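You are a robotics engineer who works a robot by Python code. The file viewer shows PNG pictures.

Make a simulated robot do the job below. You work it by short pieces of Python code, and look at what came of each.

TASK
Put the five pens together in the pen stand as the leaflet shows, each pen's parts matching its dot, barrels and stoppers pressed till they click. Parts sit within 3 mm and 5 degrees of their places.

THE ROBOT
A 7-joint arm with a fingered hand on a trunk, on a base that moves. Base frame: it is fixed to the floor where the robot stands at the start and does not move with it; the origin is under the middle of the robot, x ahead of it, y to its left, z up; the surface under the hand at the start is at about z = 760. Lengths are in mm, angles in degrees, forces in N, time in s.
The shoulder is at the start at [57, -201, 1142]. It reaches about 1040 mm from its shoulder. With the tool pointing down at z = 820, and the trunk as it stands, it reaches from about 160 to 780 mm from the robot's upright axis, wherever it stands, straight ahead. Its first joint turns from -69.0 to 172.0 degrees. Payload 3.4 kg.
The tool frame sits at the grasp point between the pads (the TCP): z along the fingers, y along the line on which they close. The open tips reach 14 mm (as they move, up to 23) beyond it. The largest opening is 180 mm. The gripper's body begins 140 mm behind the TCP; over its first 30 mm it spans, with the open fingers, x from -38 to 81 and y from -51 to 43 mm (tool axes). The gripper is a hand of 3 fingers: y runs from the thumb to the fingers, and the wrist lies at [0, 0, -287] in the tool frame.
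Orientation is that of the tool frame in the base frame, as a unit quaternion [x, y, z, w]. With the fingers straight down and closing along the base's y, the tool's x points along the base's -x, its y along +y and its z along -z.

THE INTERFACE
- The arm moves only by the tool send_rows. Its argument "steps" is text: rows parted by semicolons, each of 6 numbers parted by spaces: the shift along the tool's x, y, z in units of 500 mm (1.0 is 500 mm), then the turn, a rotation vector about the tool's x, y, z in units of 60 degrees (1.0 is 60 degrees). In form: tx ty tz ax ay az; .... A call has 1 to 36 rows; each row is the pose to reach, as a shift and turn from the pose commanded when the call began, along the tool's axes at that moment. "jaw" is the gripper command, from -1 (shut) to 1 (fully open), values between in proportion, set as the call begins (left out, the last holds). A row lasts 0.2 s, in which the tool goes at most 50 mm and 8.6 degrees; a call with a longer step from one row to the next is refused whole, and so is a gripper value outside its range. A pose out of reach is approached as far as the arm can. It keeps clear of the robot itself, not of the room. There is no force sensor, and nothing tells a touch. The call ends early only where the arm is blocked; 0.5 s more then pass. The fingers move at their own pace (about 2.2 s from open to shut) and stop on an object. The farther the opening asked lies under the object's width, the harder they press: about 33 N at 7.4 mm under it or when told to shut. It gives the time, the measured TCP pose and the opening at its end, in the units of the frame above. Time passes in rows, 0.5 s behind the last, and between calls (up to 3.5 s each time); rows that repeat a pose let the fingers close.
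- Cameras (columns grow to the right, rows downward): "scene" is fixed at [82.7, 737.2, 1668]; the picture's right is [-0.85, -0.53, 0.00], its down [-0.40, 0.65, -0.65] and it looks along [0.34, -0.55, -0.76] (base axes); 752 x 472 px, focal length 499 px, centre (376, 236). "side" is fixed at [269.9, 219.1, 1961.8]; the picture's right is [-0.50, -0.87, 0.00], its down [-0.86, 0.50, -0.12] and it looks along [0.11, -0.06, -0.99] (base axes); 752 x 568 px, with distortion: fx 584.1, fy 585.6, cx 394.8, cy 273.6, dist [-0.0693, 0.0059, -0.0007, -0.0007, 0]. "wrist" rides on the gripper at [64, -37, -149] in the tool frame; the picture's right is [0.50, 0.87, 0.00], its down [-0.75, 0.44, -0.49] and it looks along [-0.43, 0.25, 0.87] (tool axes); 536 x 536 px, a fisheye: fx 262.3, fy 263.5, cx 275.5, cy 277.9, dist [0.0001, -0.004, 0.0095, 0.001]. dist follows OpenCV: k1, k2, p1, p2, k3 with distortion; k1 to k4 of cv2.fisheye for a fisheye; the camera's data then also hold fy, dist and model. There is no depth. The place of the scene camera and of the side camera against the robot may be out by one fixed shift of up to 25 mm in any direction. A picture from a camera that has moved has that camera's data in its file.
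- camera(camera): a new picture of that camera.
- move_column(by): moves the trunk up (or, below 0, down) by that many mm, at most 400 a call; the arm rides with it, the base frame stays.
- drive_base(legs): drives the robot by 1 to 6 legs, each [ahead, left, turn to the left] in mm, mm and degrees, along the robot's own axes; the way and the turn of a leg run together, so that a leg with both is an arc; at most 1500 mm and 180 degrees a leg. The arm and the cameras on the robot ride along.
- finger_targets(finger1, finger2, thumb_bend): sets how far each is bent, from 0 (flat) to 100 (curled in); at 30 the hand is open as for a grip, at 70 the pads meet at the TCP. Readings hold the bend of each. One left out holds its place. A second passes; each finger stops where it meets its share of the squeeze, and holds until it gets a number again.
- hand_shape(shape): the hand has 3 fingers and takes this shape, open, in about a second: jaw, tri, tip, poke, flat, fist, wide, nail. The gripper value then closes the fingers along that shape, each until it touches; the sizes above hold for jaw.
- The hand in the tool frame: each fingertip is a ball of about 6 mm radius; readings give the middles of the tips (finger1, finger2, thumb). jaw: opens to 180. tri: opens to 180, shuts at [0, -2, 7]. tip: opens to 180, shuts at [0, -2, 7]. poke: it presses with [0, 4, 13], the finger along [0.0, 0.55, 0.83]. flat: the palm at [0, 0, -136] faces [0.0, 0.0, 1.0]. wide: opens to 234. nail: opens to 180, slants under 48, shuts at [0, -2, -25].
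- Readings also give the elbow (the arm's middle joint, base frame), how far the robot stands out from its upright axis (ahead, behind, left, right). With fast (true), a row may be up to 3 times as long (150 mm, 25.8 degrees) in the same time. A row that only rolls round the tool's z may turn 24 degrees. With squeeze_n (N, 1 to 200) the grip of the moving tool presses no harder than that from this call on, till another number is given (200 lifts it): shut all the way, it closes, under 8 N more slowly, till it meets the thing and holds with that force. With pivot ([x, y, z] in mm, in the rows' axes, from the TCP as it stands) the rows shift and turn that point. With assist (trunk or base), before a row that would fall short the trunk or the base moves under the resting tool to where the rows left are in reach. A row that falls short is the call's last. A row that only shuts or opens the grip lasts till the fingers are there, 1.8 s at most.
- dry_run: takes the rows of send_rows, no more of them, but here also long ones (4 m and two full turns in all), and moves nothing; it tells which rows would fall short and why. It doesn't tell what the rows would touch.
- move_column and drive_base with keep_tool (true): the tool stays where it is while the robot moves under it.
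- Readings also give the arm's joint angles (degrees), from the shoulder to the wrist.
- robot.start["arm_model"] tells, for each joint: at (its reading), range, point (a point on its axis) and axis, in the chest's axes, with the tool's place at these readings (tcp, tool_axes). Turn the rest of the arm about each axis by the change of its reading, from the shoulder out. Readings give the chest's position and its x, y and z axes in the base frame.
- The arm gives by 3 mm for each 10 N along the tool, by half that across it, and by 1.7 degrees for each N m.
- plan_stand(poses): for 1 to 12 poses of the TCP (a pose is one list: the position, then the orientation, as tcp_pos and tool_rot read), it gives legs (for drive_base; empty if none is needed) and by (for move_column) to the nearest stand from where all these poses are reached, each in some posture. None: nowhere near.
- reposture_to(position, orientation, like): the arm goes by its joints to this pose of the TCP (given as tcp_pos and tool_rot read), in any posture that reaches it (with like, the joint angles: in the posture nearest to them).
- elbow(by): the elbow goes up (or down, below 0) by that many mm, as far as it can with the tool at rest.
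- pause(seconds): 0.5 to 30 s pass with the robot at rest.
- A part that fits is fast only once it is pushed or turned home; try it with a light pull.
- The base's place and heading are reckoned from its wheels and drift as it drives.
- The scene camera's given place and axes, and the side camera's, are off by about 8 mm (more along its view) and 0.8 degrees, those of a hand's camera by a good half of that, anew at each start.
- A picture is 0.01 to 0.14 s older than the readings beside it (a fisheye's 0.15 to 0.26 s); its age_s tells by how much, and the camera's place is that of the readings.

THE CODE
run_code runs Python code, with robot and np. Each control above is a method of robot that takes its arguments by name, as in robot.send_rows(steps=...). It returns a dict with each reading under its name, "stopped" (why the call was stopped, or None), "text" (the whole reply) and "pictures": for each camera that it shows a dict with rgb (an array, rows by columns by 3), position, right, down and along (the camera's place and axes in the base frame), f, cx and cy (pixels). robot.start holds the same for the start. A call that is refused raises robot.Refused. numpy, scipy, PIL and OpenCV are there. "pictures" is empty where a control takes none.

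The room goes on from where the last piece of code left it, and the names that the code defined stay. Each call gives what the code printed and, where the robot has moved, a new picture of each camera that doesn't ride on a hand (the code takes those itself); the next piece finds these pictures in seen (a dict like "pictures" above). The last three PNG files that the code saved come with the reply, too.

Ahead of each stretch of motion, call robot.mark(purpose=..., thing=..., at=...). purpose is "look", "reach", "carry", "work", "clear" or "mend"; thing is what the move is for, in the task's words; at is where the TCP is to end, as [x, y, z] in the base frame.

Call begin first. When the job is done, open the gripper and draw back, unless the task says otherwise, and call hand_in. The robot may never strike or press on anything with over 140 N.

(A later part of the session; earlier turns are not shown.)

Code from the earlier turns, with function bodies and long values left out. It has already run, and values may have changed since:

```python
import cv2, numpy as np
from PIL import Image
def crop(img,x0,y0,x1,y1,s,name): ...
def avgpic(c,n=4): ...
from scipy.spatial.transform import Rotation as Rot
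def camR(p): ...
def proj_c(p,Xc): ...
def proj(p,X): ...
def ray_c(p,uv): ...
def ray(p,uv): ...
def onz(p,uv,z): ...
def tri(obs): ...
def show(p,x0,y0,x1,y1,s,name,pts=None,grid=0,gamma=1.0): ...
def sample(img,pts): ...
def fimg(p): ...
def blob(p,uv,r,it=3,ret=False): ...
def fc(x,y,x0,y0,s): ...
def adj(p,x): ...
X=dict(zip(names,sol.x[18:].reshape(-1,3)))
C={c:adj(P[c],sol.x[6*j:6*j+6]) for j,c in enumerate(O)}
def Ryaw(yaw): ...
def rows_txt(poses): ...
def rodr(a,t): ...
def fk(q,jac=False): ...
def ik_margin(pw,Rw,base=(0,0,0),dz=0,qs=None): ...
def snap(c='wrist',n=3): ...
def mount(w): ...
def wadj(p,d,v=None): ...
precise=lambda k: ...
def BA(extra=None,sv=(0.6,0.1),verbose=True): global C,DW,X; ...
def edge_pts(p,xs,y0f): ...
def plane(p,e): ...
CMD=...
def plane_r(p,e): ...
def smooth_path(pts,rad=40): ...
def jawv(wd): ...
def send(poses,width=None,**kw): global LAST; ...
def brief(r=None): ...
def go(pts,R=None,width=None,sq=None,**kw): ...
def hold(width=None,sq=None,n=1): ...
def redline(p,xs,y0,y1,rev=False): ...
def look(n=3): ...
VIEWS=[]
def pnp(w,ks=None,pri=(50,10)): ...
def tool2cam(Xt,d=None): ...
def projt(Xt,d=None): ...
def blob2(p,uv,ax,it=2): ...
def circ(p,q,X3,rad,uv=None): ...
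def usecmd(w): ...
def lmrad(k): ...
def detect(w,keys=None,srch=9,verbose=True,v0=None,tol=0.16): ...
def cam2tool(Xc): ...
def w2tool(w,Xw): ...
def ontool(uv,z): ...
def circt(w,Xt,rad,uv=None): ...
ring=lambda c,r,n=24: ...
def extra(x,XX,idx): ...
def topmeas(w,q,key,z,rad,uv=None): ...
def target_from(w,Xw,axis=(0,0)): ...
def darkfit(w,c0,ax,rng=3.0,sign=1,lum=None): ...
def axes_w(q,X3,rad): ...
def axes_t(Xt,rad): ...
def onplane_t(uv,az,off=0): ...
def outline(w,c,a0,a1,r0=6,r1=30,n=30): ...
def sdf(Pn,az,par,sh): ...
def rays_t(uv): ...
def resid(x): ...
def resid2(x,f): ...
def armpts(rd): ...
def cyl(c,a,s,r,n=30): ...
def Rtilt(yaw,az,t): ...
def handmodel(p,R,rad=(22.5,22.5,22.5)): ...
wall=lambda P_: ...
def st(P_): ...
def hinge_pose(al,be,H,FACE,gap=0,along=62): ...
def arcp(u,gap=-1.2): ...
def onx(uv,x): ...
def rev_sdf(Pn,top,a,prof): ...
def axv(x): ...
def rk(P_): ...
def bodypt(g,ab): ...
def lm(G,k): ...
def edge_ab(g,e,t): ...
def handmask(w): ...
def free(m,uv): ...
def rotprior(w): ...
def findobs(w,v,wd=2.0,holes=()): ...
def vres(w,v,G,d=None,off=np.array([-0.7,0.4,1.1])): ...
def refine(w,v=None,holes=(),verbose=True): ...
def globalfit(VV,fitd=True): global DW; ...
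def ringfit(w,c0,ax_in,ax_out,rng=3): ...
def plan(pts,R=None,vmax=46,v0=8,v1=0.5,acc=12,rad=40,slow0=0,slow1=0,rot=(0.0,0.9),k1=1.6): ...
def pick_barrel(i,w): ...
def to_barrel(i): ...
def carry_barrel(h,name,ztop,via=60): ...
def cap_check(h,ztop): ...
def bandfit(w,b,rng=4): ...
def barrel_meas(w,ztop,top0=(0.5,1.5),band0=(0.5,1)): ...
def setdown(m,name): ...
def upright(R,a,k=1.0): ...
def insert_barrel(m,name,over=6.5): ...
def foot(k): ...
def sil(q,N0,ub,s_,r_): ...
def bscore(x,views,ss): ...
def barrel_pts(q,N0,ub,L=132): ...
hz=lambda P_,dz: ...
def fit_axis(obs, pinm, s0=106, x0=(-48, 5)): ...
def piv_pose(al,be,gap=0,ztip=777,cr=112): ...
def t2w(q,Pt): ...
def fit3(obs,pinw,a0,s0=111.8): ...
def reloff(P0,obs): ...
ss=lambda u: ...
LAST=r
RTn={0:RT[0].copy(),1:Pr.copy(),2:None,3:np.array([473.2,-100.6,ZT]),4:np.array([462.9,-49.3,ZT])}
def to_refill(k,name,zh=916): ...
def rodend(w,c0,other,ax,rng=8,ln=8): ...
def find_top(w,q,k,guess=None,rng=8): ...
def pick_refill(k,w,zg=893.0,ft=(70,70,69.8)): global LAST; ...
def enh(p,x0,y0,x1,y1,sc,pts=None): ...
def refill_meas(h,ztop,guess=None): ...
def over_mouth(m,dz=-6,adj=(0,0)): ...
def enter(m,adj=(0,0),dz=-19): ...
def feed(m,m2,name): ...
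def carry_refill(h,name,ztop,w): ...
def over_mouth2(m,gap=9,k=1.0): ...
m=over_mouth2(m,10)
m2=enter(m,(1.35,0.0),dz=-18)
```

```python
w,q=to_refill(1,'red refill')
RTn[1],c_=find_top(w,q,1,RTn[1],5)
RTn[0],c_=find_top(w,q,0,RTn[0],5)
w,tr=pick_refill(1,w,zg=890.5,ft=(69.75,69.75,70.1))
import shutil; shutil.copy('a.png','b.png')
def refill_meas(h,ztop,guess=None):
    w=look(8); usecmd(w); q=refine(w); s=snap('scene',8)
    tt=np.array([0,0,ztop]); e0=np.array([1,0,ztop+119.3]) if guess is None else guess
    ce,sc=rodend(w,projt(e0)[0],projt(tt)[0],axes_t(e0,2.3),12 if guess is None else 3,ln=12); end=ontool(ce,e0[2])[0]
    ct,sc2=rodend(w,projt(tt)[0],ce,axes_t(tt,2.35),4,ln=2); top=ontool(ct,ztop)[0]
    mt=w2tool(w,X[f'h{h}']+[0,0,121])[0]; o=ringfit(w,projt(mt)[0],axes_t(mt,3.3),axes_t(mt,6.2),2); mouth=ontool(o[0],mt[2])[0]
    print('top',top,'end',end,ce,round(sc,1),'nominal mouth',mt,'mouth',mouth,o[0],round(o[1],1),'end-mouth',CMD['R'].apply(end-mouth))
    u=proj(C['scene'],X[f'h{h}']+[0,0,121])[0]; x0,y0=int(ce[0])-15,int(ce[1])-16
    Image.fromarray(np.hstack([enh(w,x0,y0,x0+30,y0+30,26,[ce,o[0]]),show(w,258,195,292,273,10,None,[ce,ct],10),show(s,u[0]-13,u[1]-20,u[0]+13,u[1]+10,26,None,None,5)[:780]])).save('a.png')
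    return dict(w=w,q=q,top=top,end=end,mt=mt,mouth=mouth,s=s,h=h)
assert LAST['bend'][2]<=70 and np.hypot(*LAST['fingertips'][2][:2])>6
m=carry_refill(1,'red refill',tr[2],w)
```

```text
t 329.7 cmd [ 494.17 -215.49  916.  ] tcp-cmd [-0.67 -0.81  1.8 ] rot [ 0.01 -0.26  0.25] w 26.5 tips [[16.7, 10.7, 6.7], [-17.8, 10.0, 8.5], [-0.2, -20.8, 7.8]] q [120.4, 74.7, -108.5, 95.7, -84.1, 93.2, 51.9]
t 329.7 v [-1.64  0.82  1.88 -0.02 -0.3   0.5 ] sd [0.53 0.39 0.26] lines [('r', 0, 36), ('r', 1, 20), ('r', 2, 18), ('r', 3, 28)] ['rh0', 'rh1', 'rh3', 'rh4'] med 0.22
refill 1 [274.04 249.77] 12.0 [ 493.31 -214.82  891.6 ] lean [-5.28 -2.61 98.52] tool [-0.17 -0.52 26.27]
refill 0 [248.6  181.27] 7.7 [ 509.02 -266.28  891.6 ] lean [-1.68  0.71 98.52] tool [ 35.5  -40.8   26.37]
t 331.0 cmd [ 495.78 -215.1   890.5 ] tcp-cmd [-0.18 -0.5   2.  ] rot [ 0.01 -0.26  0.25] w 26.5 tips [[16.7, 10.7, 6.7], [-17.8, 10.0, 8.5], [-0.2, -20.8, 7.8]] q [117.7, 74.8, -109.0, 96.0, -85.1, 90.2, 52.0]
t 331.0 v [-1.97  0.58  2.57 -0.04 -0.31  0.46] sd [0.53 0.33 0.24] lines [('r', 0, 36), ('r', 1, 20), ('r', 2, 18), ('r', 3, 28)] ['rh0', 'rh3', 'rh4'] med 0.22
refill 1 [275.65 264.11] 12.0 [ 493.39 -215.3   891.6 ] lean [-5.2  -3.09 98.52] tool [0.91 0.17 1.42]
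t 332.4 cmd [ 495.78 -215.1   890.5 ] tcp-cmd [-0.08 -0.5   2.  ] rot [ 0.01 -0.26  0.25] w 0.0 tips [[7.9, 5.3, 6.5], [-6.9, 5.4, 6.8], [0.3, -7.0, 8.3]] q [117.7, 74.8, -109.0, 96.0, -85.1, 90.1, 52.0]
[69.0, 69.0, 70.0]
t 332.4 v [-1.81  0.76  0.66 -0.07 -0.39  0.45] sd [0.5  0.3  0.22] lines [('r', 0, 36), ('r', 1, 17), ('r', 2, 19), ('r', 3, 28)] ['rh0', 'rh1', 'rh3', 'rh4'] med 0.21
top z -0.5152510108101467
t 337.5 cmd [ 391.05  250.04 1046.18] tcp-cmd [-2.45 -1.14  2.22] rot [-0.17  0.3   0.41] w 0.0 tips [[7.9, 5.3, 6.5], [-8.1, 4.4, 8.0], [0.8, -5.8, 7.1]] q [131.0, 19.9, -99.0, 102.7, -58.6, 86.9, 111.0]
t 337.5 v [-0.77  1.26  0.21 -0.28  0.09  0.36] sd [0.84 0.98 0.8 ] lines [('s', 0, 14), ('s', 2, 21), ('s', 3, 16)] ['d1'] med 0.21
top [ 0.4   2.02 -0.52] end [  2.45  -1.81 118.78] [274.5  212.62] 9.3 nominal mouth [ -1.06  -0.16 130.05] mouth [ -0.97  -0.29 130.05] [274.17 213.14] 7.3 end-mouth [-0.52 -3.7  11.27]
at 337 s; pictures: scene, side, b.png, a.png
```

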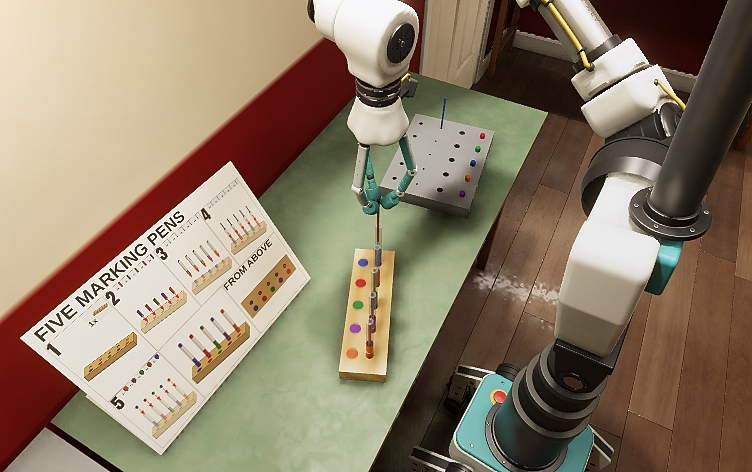

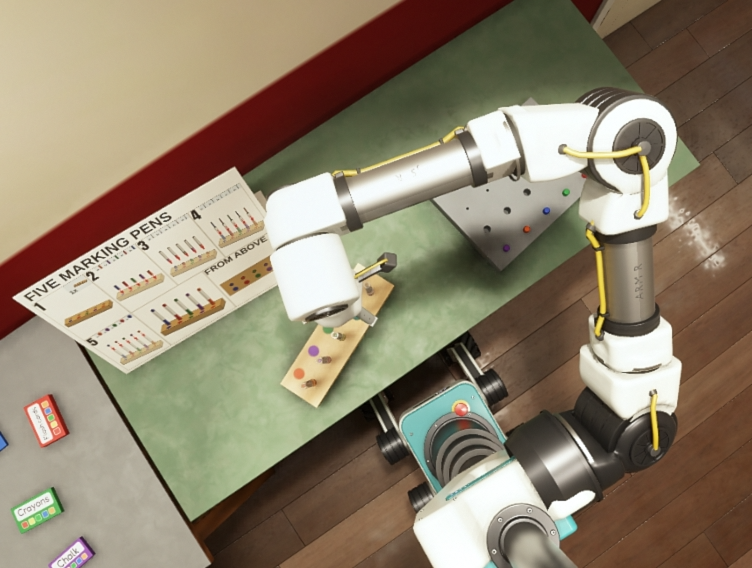

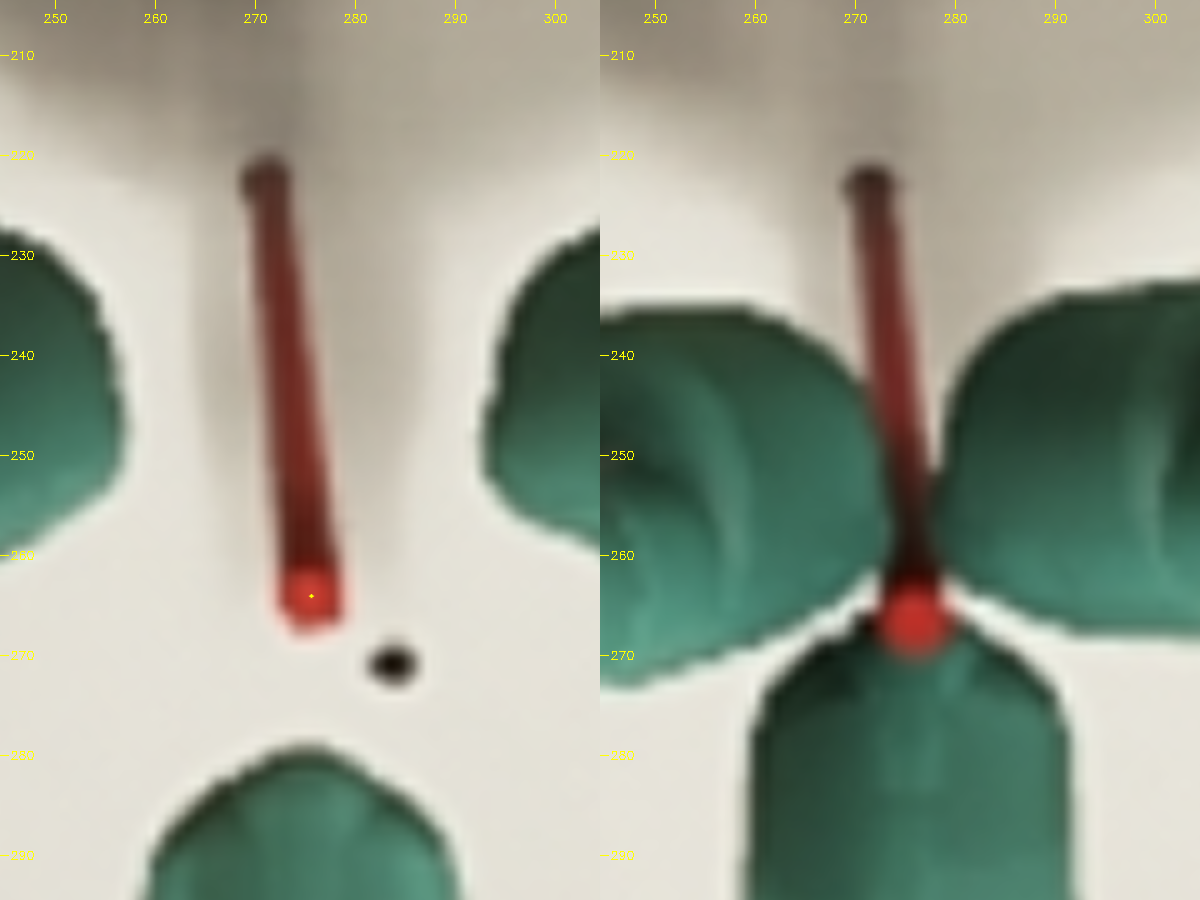

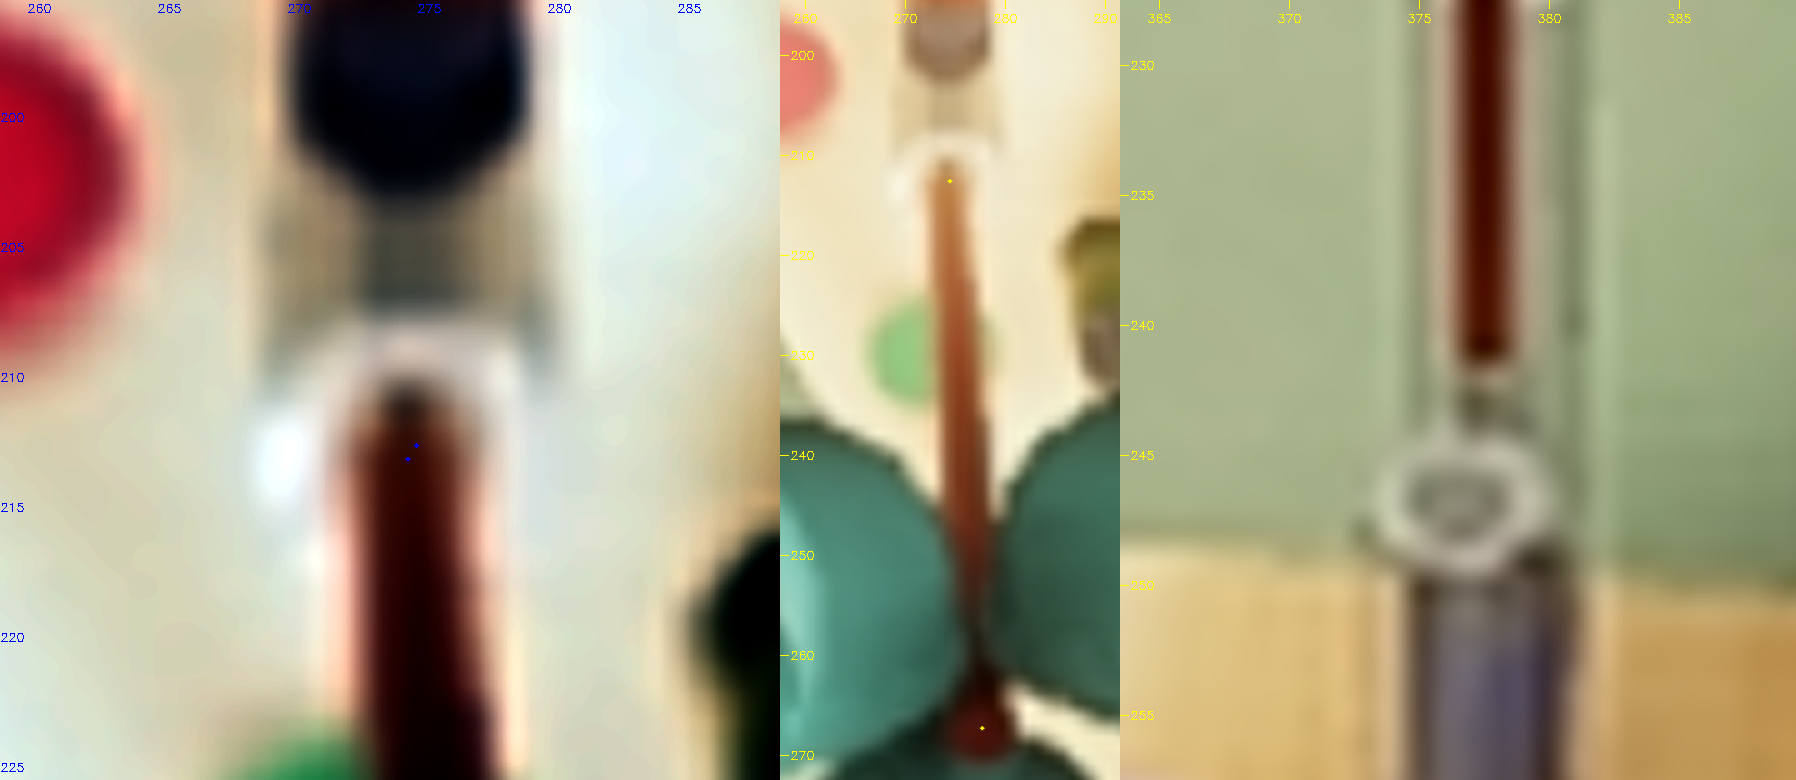

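```python
def enter(m,adj=(0,0),dz=-19):
    c=CMD['p'].copy(); R=CMD['R']; d=np.array([adj[0],adj[1],0.])
    P=[(c+d*0.6,R),(c+d,R)]+[(c+d+[0,0,z],R) for z in (-0.7,-3,-6.5,-11,dz+3,dz,dz)]
    send(P); brief()
    return refill_meas(m['h'],m['top'][2],m['end'])
m2=enter(m,(0.3,3.4),dz=-19)
```

```text
t 339.4 cmd [ 391.35  253.44 1027.18] tcp-cmd [-2.75 -0.04  1.82] rot [-0.17  0.3   0.41] w 0.0 tips [[7.9, 5.3, 6.5], [-8.1, 4.4, 8.0], [0.8, -5.8, 7.1]] q [129.7, 19.4, -99.9, 103.7, -60.1, 85.2, 111.9]
t 339.4 v [-0.49  1.53  1.49 -0.23  0.14  0.35] sd [0.82 1.12 0.74] lines [('s', 0, 14), ('s', 2, 21), ('s', 3, 15)] ['d1'] med 0.2
top [ 0.4   2.01 -0.52] end [  1.2   -1.35 118.78] [274.28 213.79] 10.1 nominal mouth [  2.54  -1.91 112.41] mouth [  2.41  -2.04 112.41] [274.28 214.17] 6.8 end-mouth [ 0.06  1.39 -6.38]
at 339 s; pictures: scene, side, a.png
```

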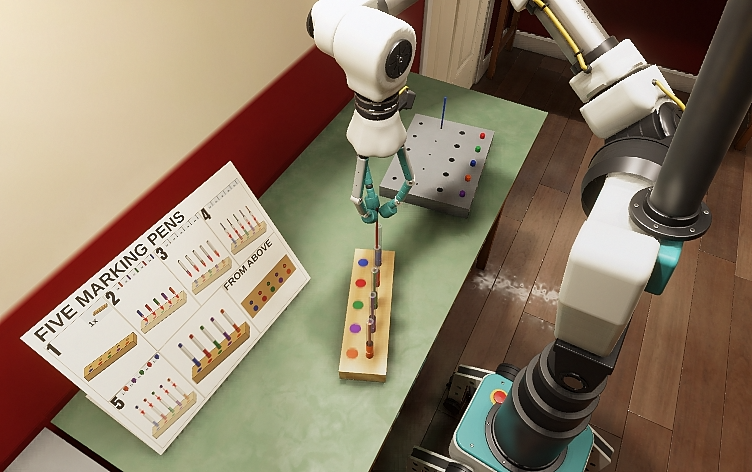

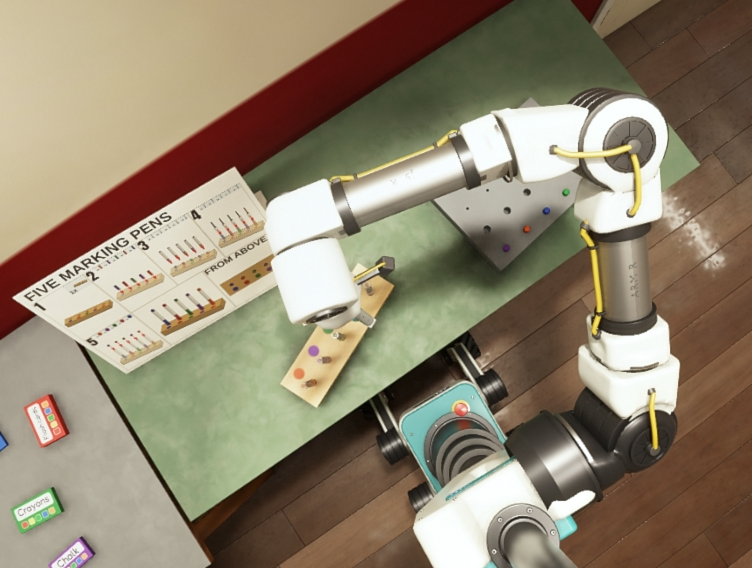

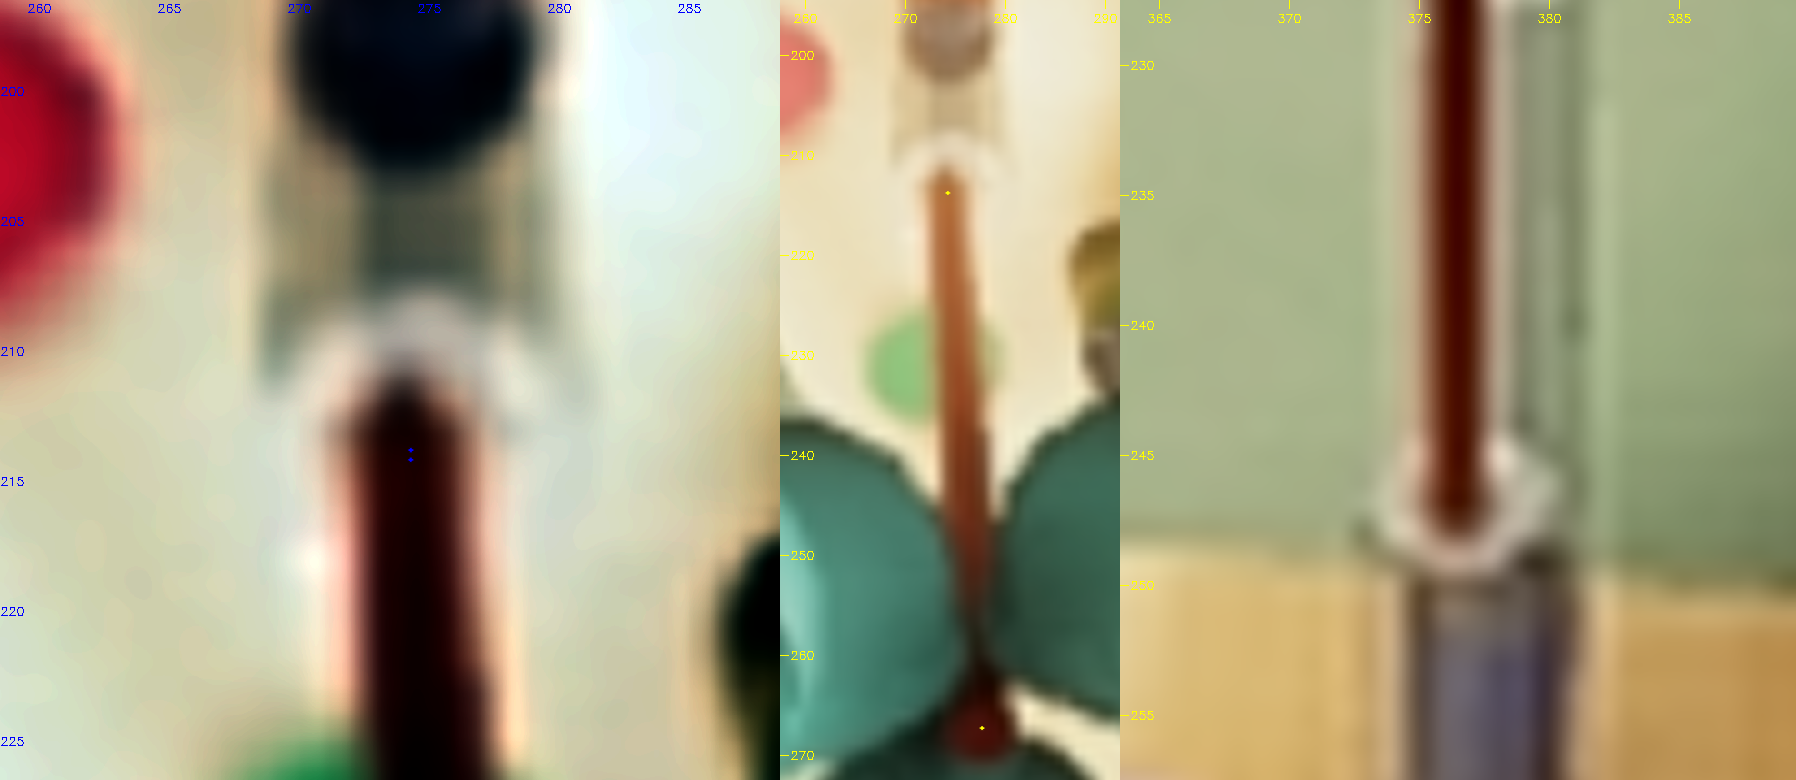

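```python
feed(m,m2,'red refill')
w,q=to_refill(0,'blue refill'); wr0=w
RTn[0],c_=find_top(w,q,0,RTn[0],5)
w,tr=pick_refill(0,w,zg=890.5,ft=(69.85,69.85,69.95))
```

```text
shift [ 2.06 -3.3  -0.  ]
t 341.9 cmd [393.41 250.14 933.  ] tcp-cmd [-1.31 -0.44  2.1 ] rot [-0.11  0.2   0.41] w 0.0 tips [[7.9, 5.3, 6.5], [-8.1, 4.4, 8.0], [0.8, -5.8, 7.1]] q [122.7, 19.1, -105.1, 108.4, -68.8, 77.5, 115.4]
top px [277.5  267.12] [277.72 267.32]
t 342.8 cmd [393.41 250.14 935.  ] tcp-cmd [-1.61 -0.14  2.1 ] rot [-0.11  0.2   0.41] w 28.8 tips [[17.1, 10.2, 7.2], [-17.6, 10.1, 7.2], [-1.1, -20.4, 7.1]] q [122.8, 19.1, -104.9, 108.3, -68.7, 77.6, 115.4]
t 342.8 v [-0.63  1.06 -1.57 -0.28  0.07  0.31] sd [0.66 0.68 0.53] lines [('s', 0, 14), ('s', 1, 13), ('s', 2, 25), ('s', 3, 15)] ['d0', 'd2', 'd4'] med 0.23
t 346.6 cmd [ 509.92 -267.18  916.  ] tcp-cmd [-0.32 -1.22  1.2 ] rot [-0.11  0.2   0.41] w 28.8 tips [[17.1, 10.2, 7.2], [-17.6, 10.1, 7.2], [-1.1, -20.4, 7.1]] q [122.7, 75.0, -111.5, 87.6, -84.3, 93.6, 43.2]
t 346.6 v [-1.47  0.96  2.44 -0.28  0.1   0.43] sd [0.6  0.43 0.4 ] lines [('r', 0, 36), ('r', 2, 12), ('r', 3, 23)] ['rh0', 'rh2', 'rh3', 'rh4'] med 0.22
refill 0 [272.15 251.41] 11.5 [ 509.55 -265.83  891.6 ] lean [-1.16  1.15 98.52] tool [-2.09 -1.05 26.45]
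t 348.0 cmd [ 512.61 -266.66  890.5 ] tcp-cmd [-0.91 -0.04  2.1 ] rot [-0.17  0.3   0.41] w 28.8 tips [[17.1, 10.2, 7.2], [-17.6, 10.1, 7.2], [-1.1, -20.4, 7.1]] q [120.4, 74.7, -113.1, 87.6, -84.5, 89.9, 43.4]
t 348.0 v [-0.88  1.49  2.58 -0.25  0.07  0.41] sd [0.53 0.29 0.33] lines [('r', 0, 36), ('r', 1, 20), ('r', 2, 11), ('r', 3, 23)] ['rh0', 'rh2', 'rh3', 'rh4'] med 0.22
refill 0 [276.89 265.09] 12.3 [ 509.56 -265.9   891.6 ] lean [-1.15  1.08 98.52] tool [0.81 1.16 1.15]
t 349.4 cmd [ 512.61 -266.66  890.5 ] tcp-cmd [-0.91  0.06  2.  ] rot [-0.11  0.2   0.41] w 0.2 tips [[7.6, 3.8, 6.5], [-6.7, 5.7, 8.5], [0.2, -8.2, 7.2]] q [120.4, 74.7, -113.1, 87.6, -84.5, 89.9, 43.4]
[69.0, 69.0, 70.0]
t 349.4 v [-0.91  1.86  1.16 -0.26  0.03  0.42] sd [0.57 0.29 0.32] lines [('r', 0, 36), ('r', 1, 18), ('r', 2, 13), ('r', 3, 21)] ['rh0', 'rh2', 'rh3', 'rh4'] med 0.22
top z -0.2937347144830085
at 349 s; pictures: scene, side, b.png, a.png
```

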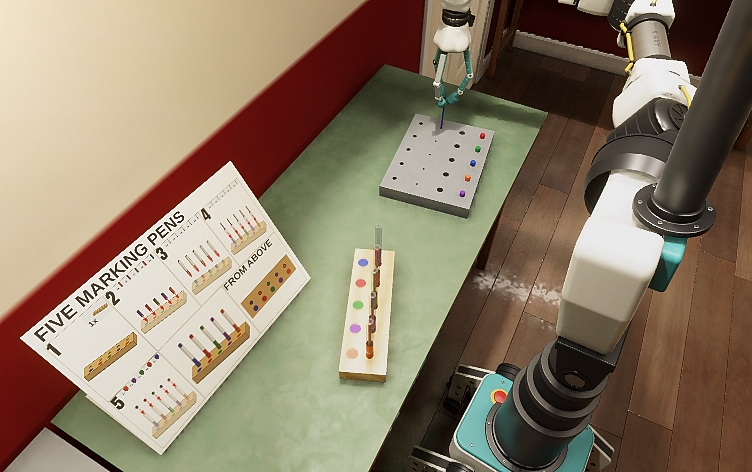

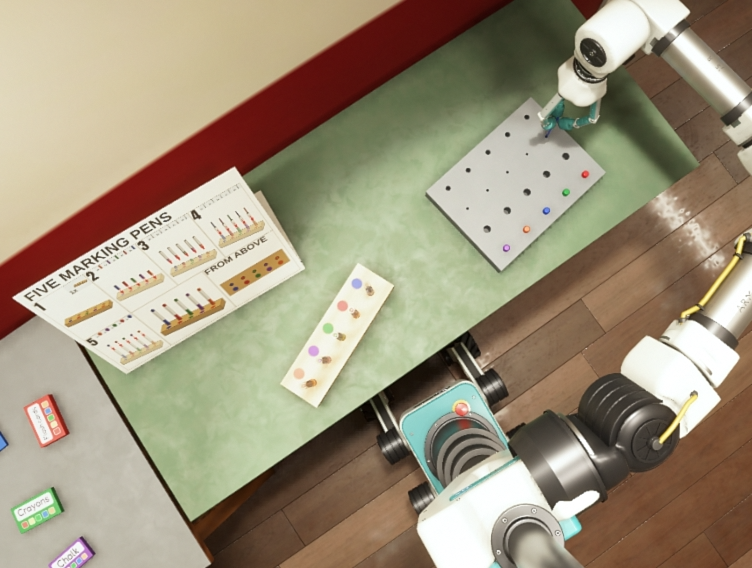

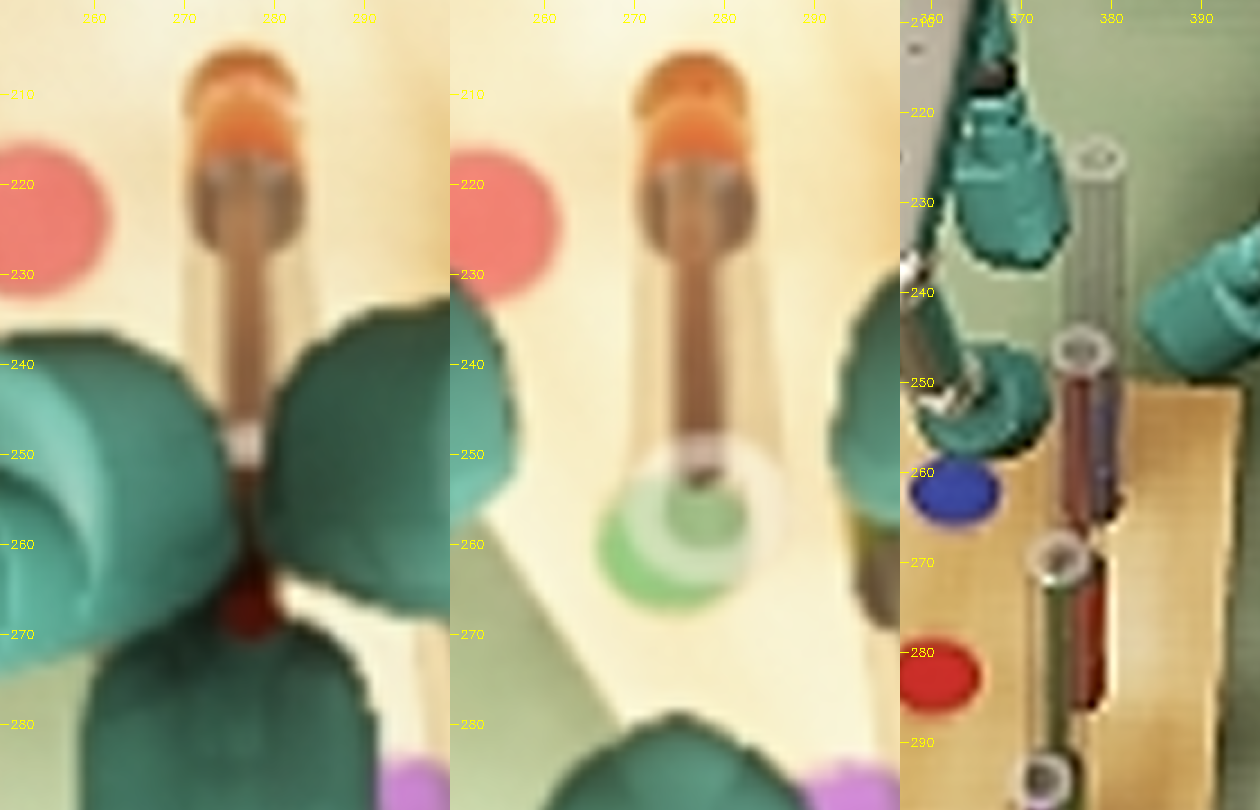

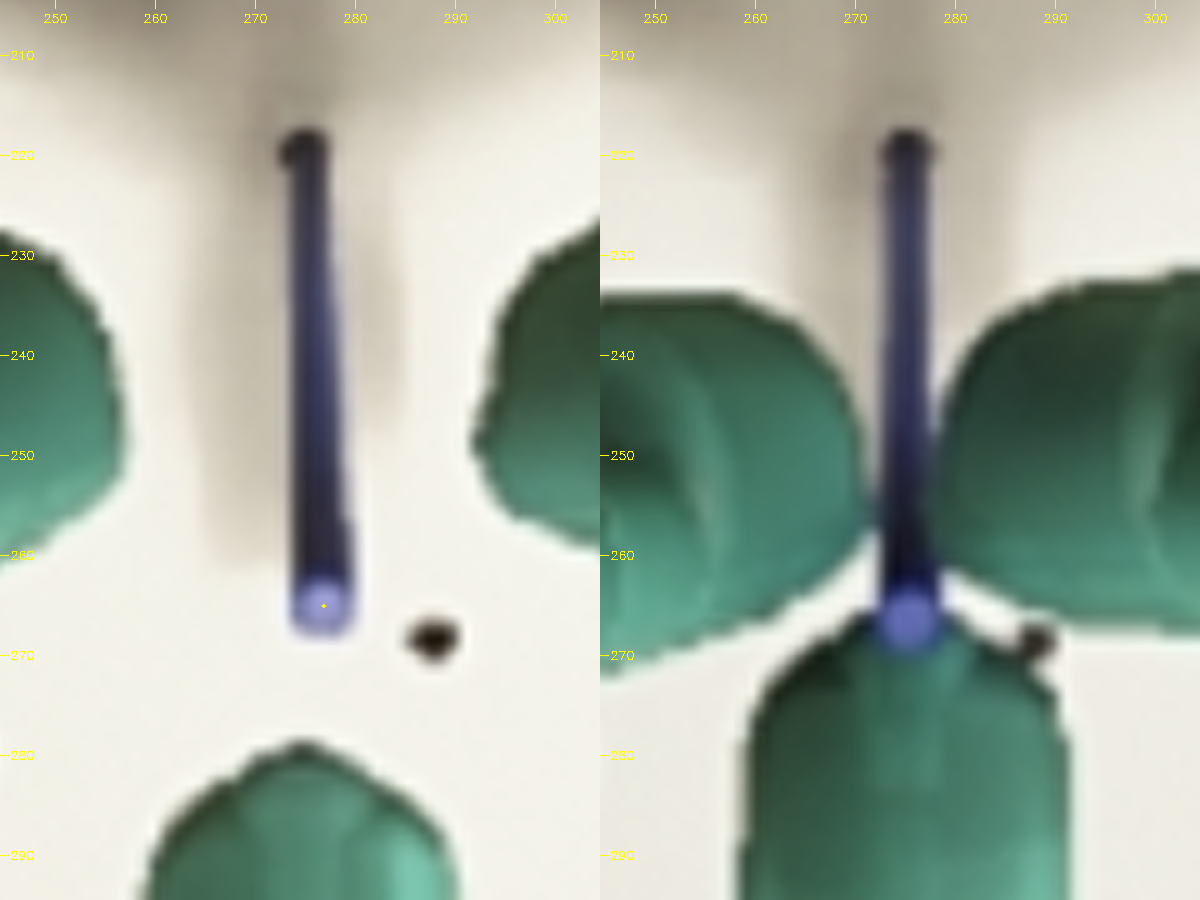

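```python
m=carry_refill(0,'blue refill',tr[2]+3,w)
m=refill_meas(0,tr[2])
```

```text
t 354.3 cmd [ 415.07  204.07 1049.41] tcp-cmd [-2.47 -0.17  2.19] rot [-0.17  0.3   0.41] w 0.2 tips [[8.3, 4.3, 6.3], [-7.3, 5.3, 8.5], [-0.3, -7.4, 7.8]] q [132.6, 26.3, -102.1, 103.3, -58.7, 87.9, 104.7]
t 354.3 v [-1.07  1.11  0.48 -0.25  0.16  0.23] sd [0.89 0.93 1.02] lines [('s', 0, 14), ('s', 2, 13), ('s', 3, 8)] ['d0'] med 0.21
top [-0.51  0.72  2.71] end [ -1.61   3.12 122.01] [276.59 217.13] 10.3 nominal mouth [ -1.31  -0.57 133.58] mouth [ -1.72  -1.3  133.58] [273.07 212.43] 5.6 end-mouth [-3.8   2.26 11.58]
t 354.3 v [-1.1   1.11  0.58 -0.24  0.16  0.24] sd [0.89 0.94 1.09] lines [('s', 0, 14), ('s', 2, 13), ('s', 3, 8)] [] med 0.2
top [ 0.83 -0.09 -0.29] end [ -0.9    2.69 119.01] [276.58 217.17] 10.3 nominal mouth [ -1.32  -0.61 133.69] mouth [ -1.71  -1.26 133.69] [273.09 212.41] 5.6 end-mouth [-3.78  1.41 14.68]
at 354 s; pictures: scene, side, a.png
```

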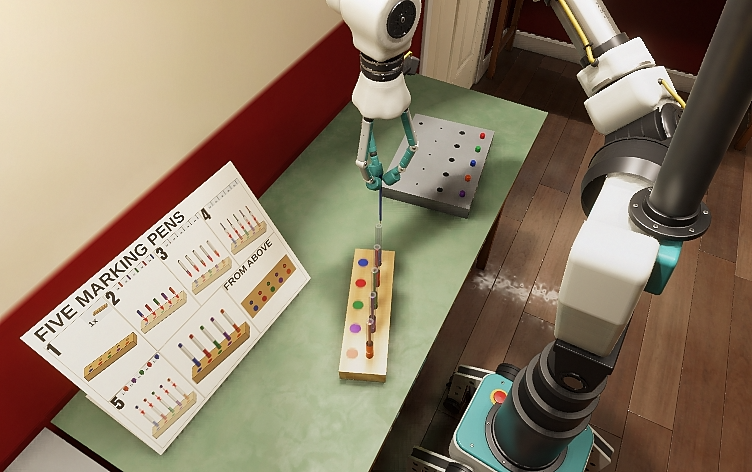

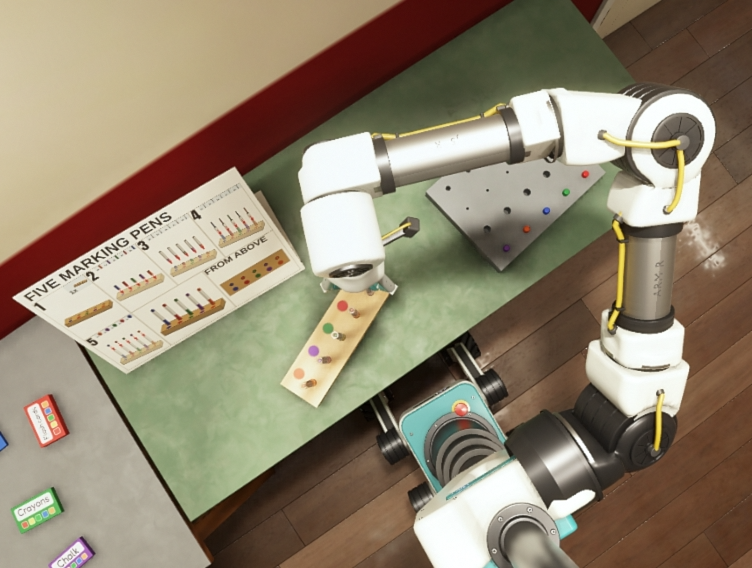

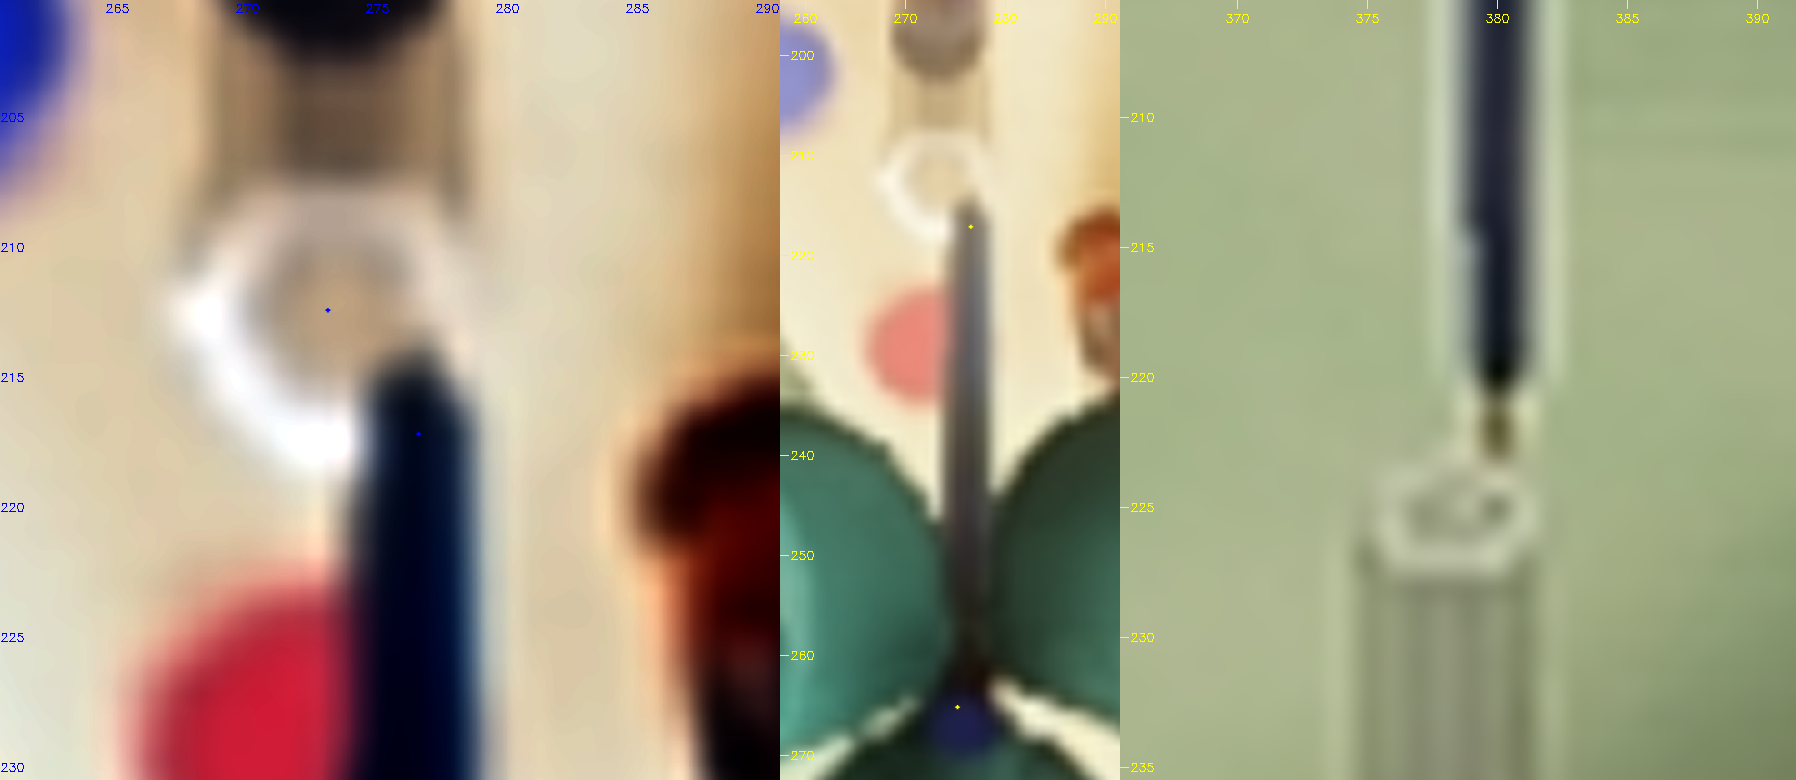

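```python
q=m['q']; Pm=onz(q,(273.09,212.41),916)[0]
o1=reloff(Pm,[(q,(276.55,216.8),(273.09,212.41),0.4),(C['scene'],(380.1,219.6),(378.3,225.2),0.4)])
s=m['s']
def sring(s,h,z=916):
    P_=X[f'h{h}'].copy(); P_[2]=z; o=ringfit(s,proj(C['scene'],P_)[0],axes_w(C['scene'],P_,3.3),axes_w(C['scene'],P_,6.3),3); return o[0],o[0]-proj(C['scene'],P_)[0]
for h in range(5): print(h,sring(s,h))
print(Pm-X['h0'])
show(s,355,205,400,365,6,'a.png',None,10);
```

```text
off [-3.67 -0.07 18.64] sd [0.38 0.41 0.97] [-0.1  0.1  0.3  0.1]
0 (array([378.45, 225.24]), array([-0.85, -1.01]))
1 (array([376.58, 246.58]), array([-0.58, -1.09]))
2 (array([374.11, 269.71]), array([-0.76, -0.96]))
3 (array([372.09, 294.36]), array([-0.32, -1.06]))
4 (array([369.62, 321.04]), array([-0.12, -1.07]))
[  0.77  -0.02 121.05]
at 354 s; pictures: a.png
```

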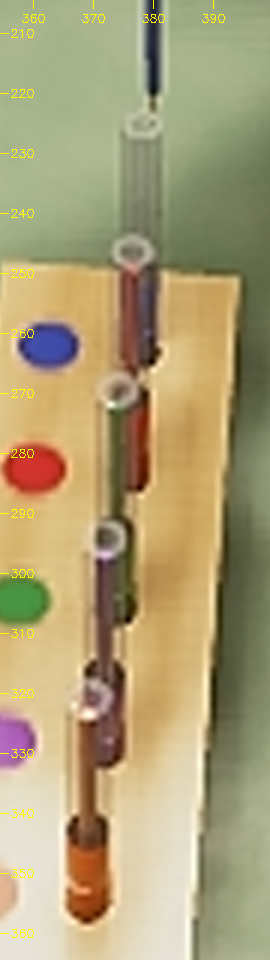

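```python
def enter(m,adj=(0,0),dz=-19):
    c=CMD['p'].copy(); R=CMD['R']; d=np.array([adj[0],adj[1],0.])
    P=[(c+d*0.6+[0,0,-0.5],R),(c+d+[0,0,-2],R)]+[(c+d+[0,0,z],R) for z in (-4.5,-8,-12,-16.5,dz+2.5,dz,dz)]
    send(P); brief()
    return refill_meas(m['h'],m['top'][2],m['end'])
m['top']=ontool((275.7,266.6),tr[2])[0]
m2=enter(m,(3.7,-0.5),dz=-24)
```

```text
t 356.6 cmd [ 418.77  203.57 1025.41] tcp-cmd [-2.07 -0.87  0.79] rot [-0.17  0.3   0.41] w 0.2 tips [[8.3, 4.3, 6.3], [-7.3, 5.3, 8.5], [-0.3, -7.4, 7.8]] q [130.7, 26.3, -103.7, 104.6, -60.8, 85.4, 105.1]
t 356.6 v [-0.71  1.41  1.82 -0.28  0.15  0.28] sd [0.77 0.9  0.37] lines [('s', 0, 14), ('s', 2, 14), ('s', 3, 7), ('r', 1, 36)] ['d0', 'rh4'] med 0.2
top [ 0.68 -0.02 -0.29] end [ -1.64   3.33 119.01] [276.76 218.03] 10.1 nominal mouth [  0.64   3.04 110.9 ] mouth [ -0.2    2.72 110.9 ] [277.   218.82] 7.4 end-mouth [ 0.25  1.55 -8.11]
at 357 s; pictures: scene, side, a.png
```

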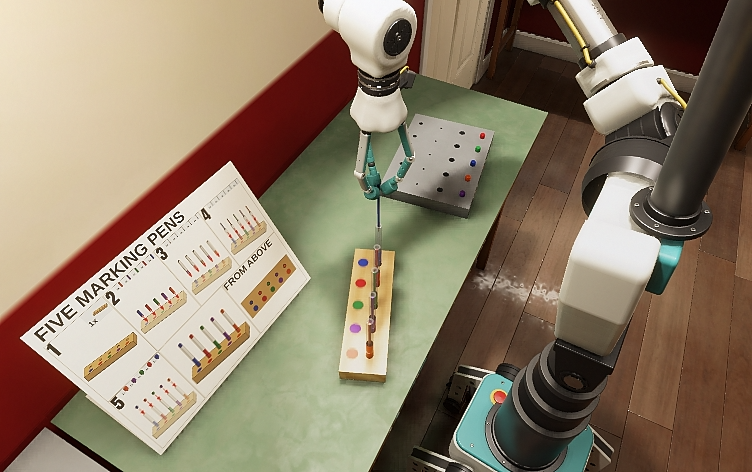

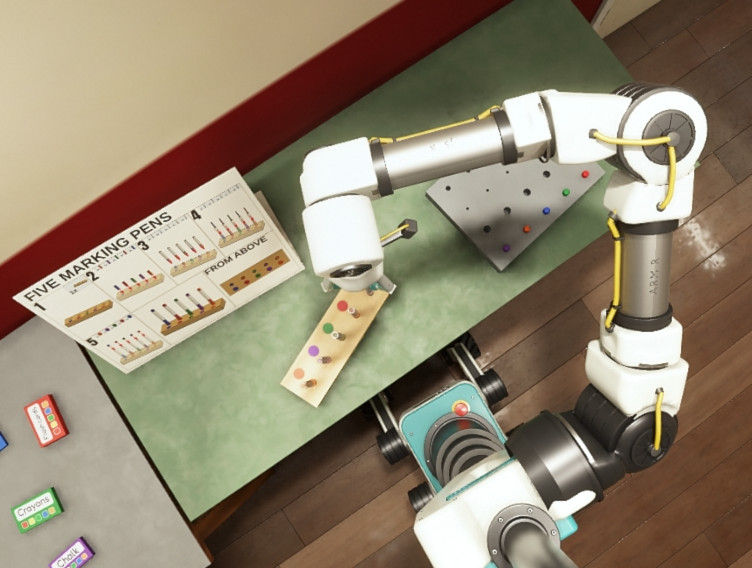

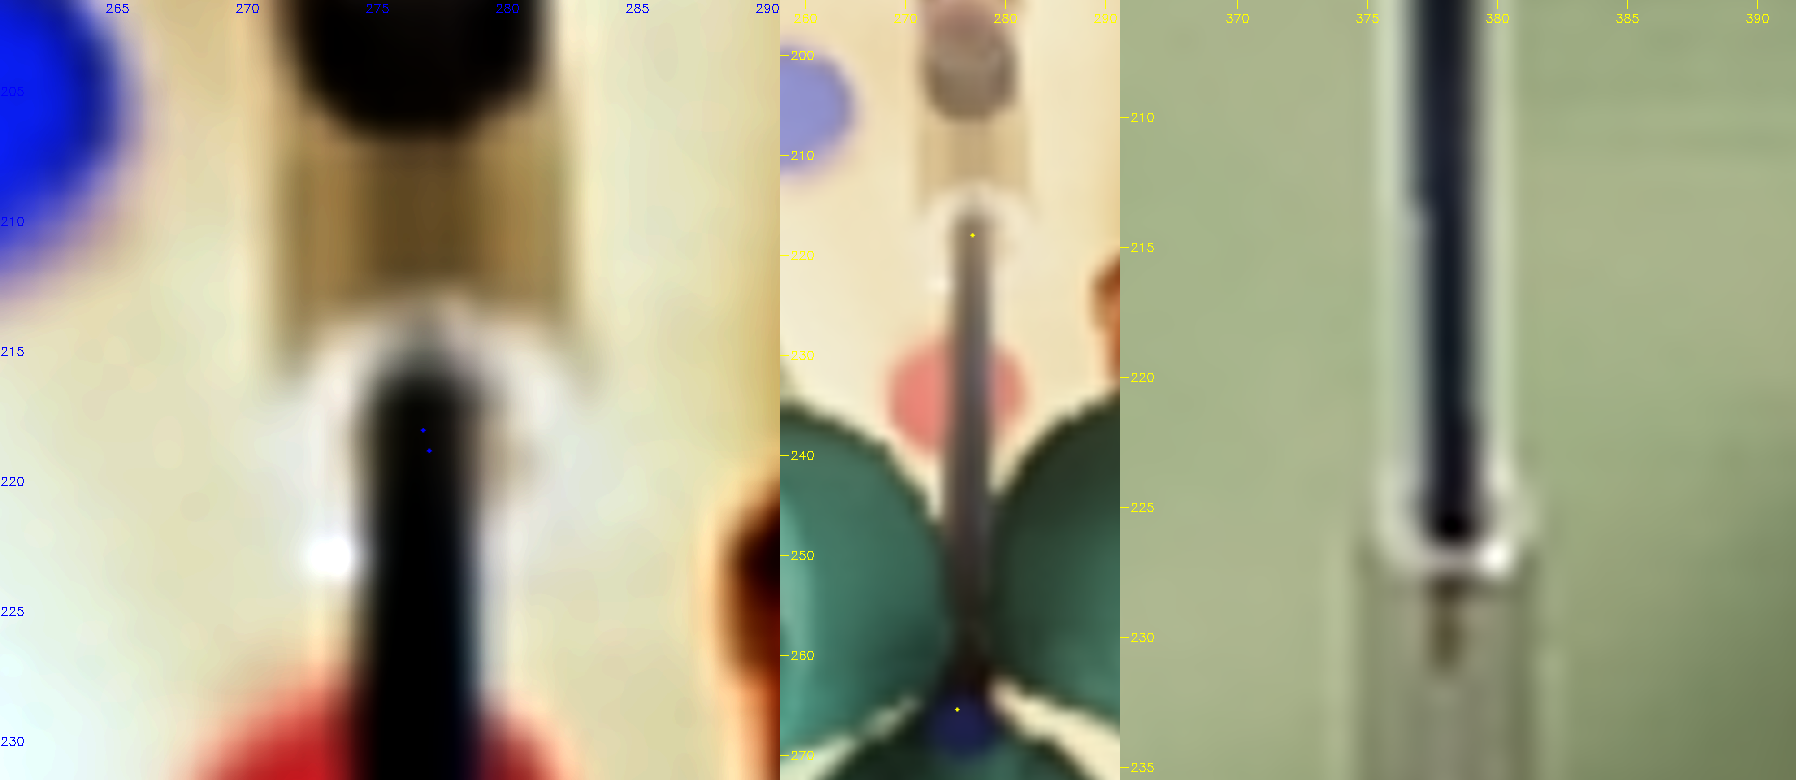

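```python
feed(m,m2,'blue refill')
SV=[i for i,v in enumerate(VIEWS) if 'cmd' in v and v['cmd'][0][1]<-30 and v['rd']['t']>200 and 'v' in v]
print([(i,VIEWS[i]['rd']['t'],np.round(VIEWS[i]['cmd'][0]).tolist()) for i in SV])
```

```text
shift [-1.41  1.06 -0.  ]
t 359.1 cmd [417.36 204.63 933.  ] tcp-cmd [-3.66 -0.23  1.2 ] rot [-0.11  0.2   0.41] w 0.2 tips [[8.3, 4.3, 6.3], [-7.3, 5.3, 8.5], [-0.3, -7.4, 7.8]] q [124.3, 25.5, -108.8, 109.5, -68.8, 76.9, 109.1]
top px [276.79 266.83] [275.7 266.6]
t 360.1 cmd [417.36 204.63 935.  ] tcp-cmd [-3.66 -0.23  1.6 ] rot [-0.11  0.2   0.41] w 25.5 tips [[17.9, 10.2, 7.4], [-18.4, 9.5, 8.4], [-0.3, -20.3, 8.1]] q [124.4, 25.6, -108.7, 109.4, -68.7, 77.1, 109.0]
t 360.1 v [-2.01  2.35 -0.71 -0.45  0.12  0.33] sd [0.69 0.48 0.16] lines [('s', 0, 14), ('s', 1, 6), ('s', 2, 24), ('s', 3, 15), ('r', 1, 36), ('r', 3, 5)] ['d1', 'd3', 'd4'] med 0.22
[(67, 200.7, [555.0, -201.0, 891.0]), (68, 202.2, [555.0, -201.0, 891.0]), (73, 219.3, [488.0, -183.0, 920.0]), (74, 221.5, [488.0, -182.0, 811.0]), (75, 223.6, [489.0, -182.0, 808.0]), (76, 225.0, [489.0, -182.0, 808.0]), (77, 226.2, [489.0, -182.0, 808.0]), (78, 227.7, [489.0, -182.0, 832.0]), (97, 275.1, [464.0, -50.0, 916.0]), (98, 276.4, [464.0, -48.0, 893.0]), (99, 277.9, [464.0, -48.0, 893.0]), (100, 279.2, [464.0, -48.0, 909.0]), (107, 294.2, [472.0, -102.0, 916.0]), (108, 295.4, [475.0, -103.0, 890.0]), (109, 296.9, [475.0, -103.0, 890.0]), (115, 311.8, [491.0, -152.0, 916.0]), (116, 313.2, [492.0, -154.0, 890.0]), (117, 314.7, [492.0, -154.0, 890.0]), (123, 329.7, [494.0, -215.0, 916.0]), (124, 331.0, [496.0, -215.0, 890.0]), (125, 332.4, [496.0, -215.0, 890.0]), (130, 346.6, [510.0, -267.0, 916.0]), (131, 348.0, [513.0, -267.0, 890.0]), (132, 349.4, [513.0, -267.0, 890.0])]
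at 360 s; pictures: scene, side, b.png
```

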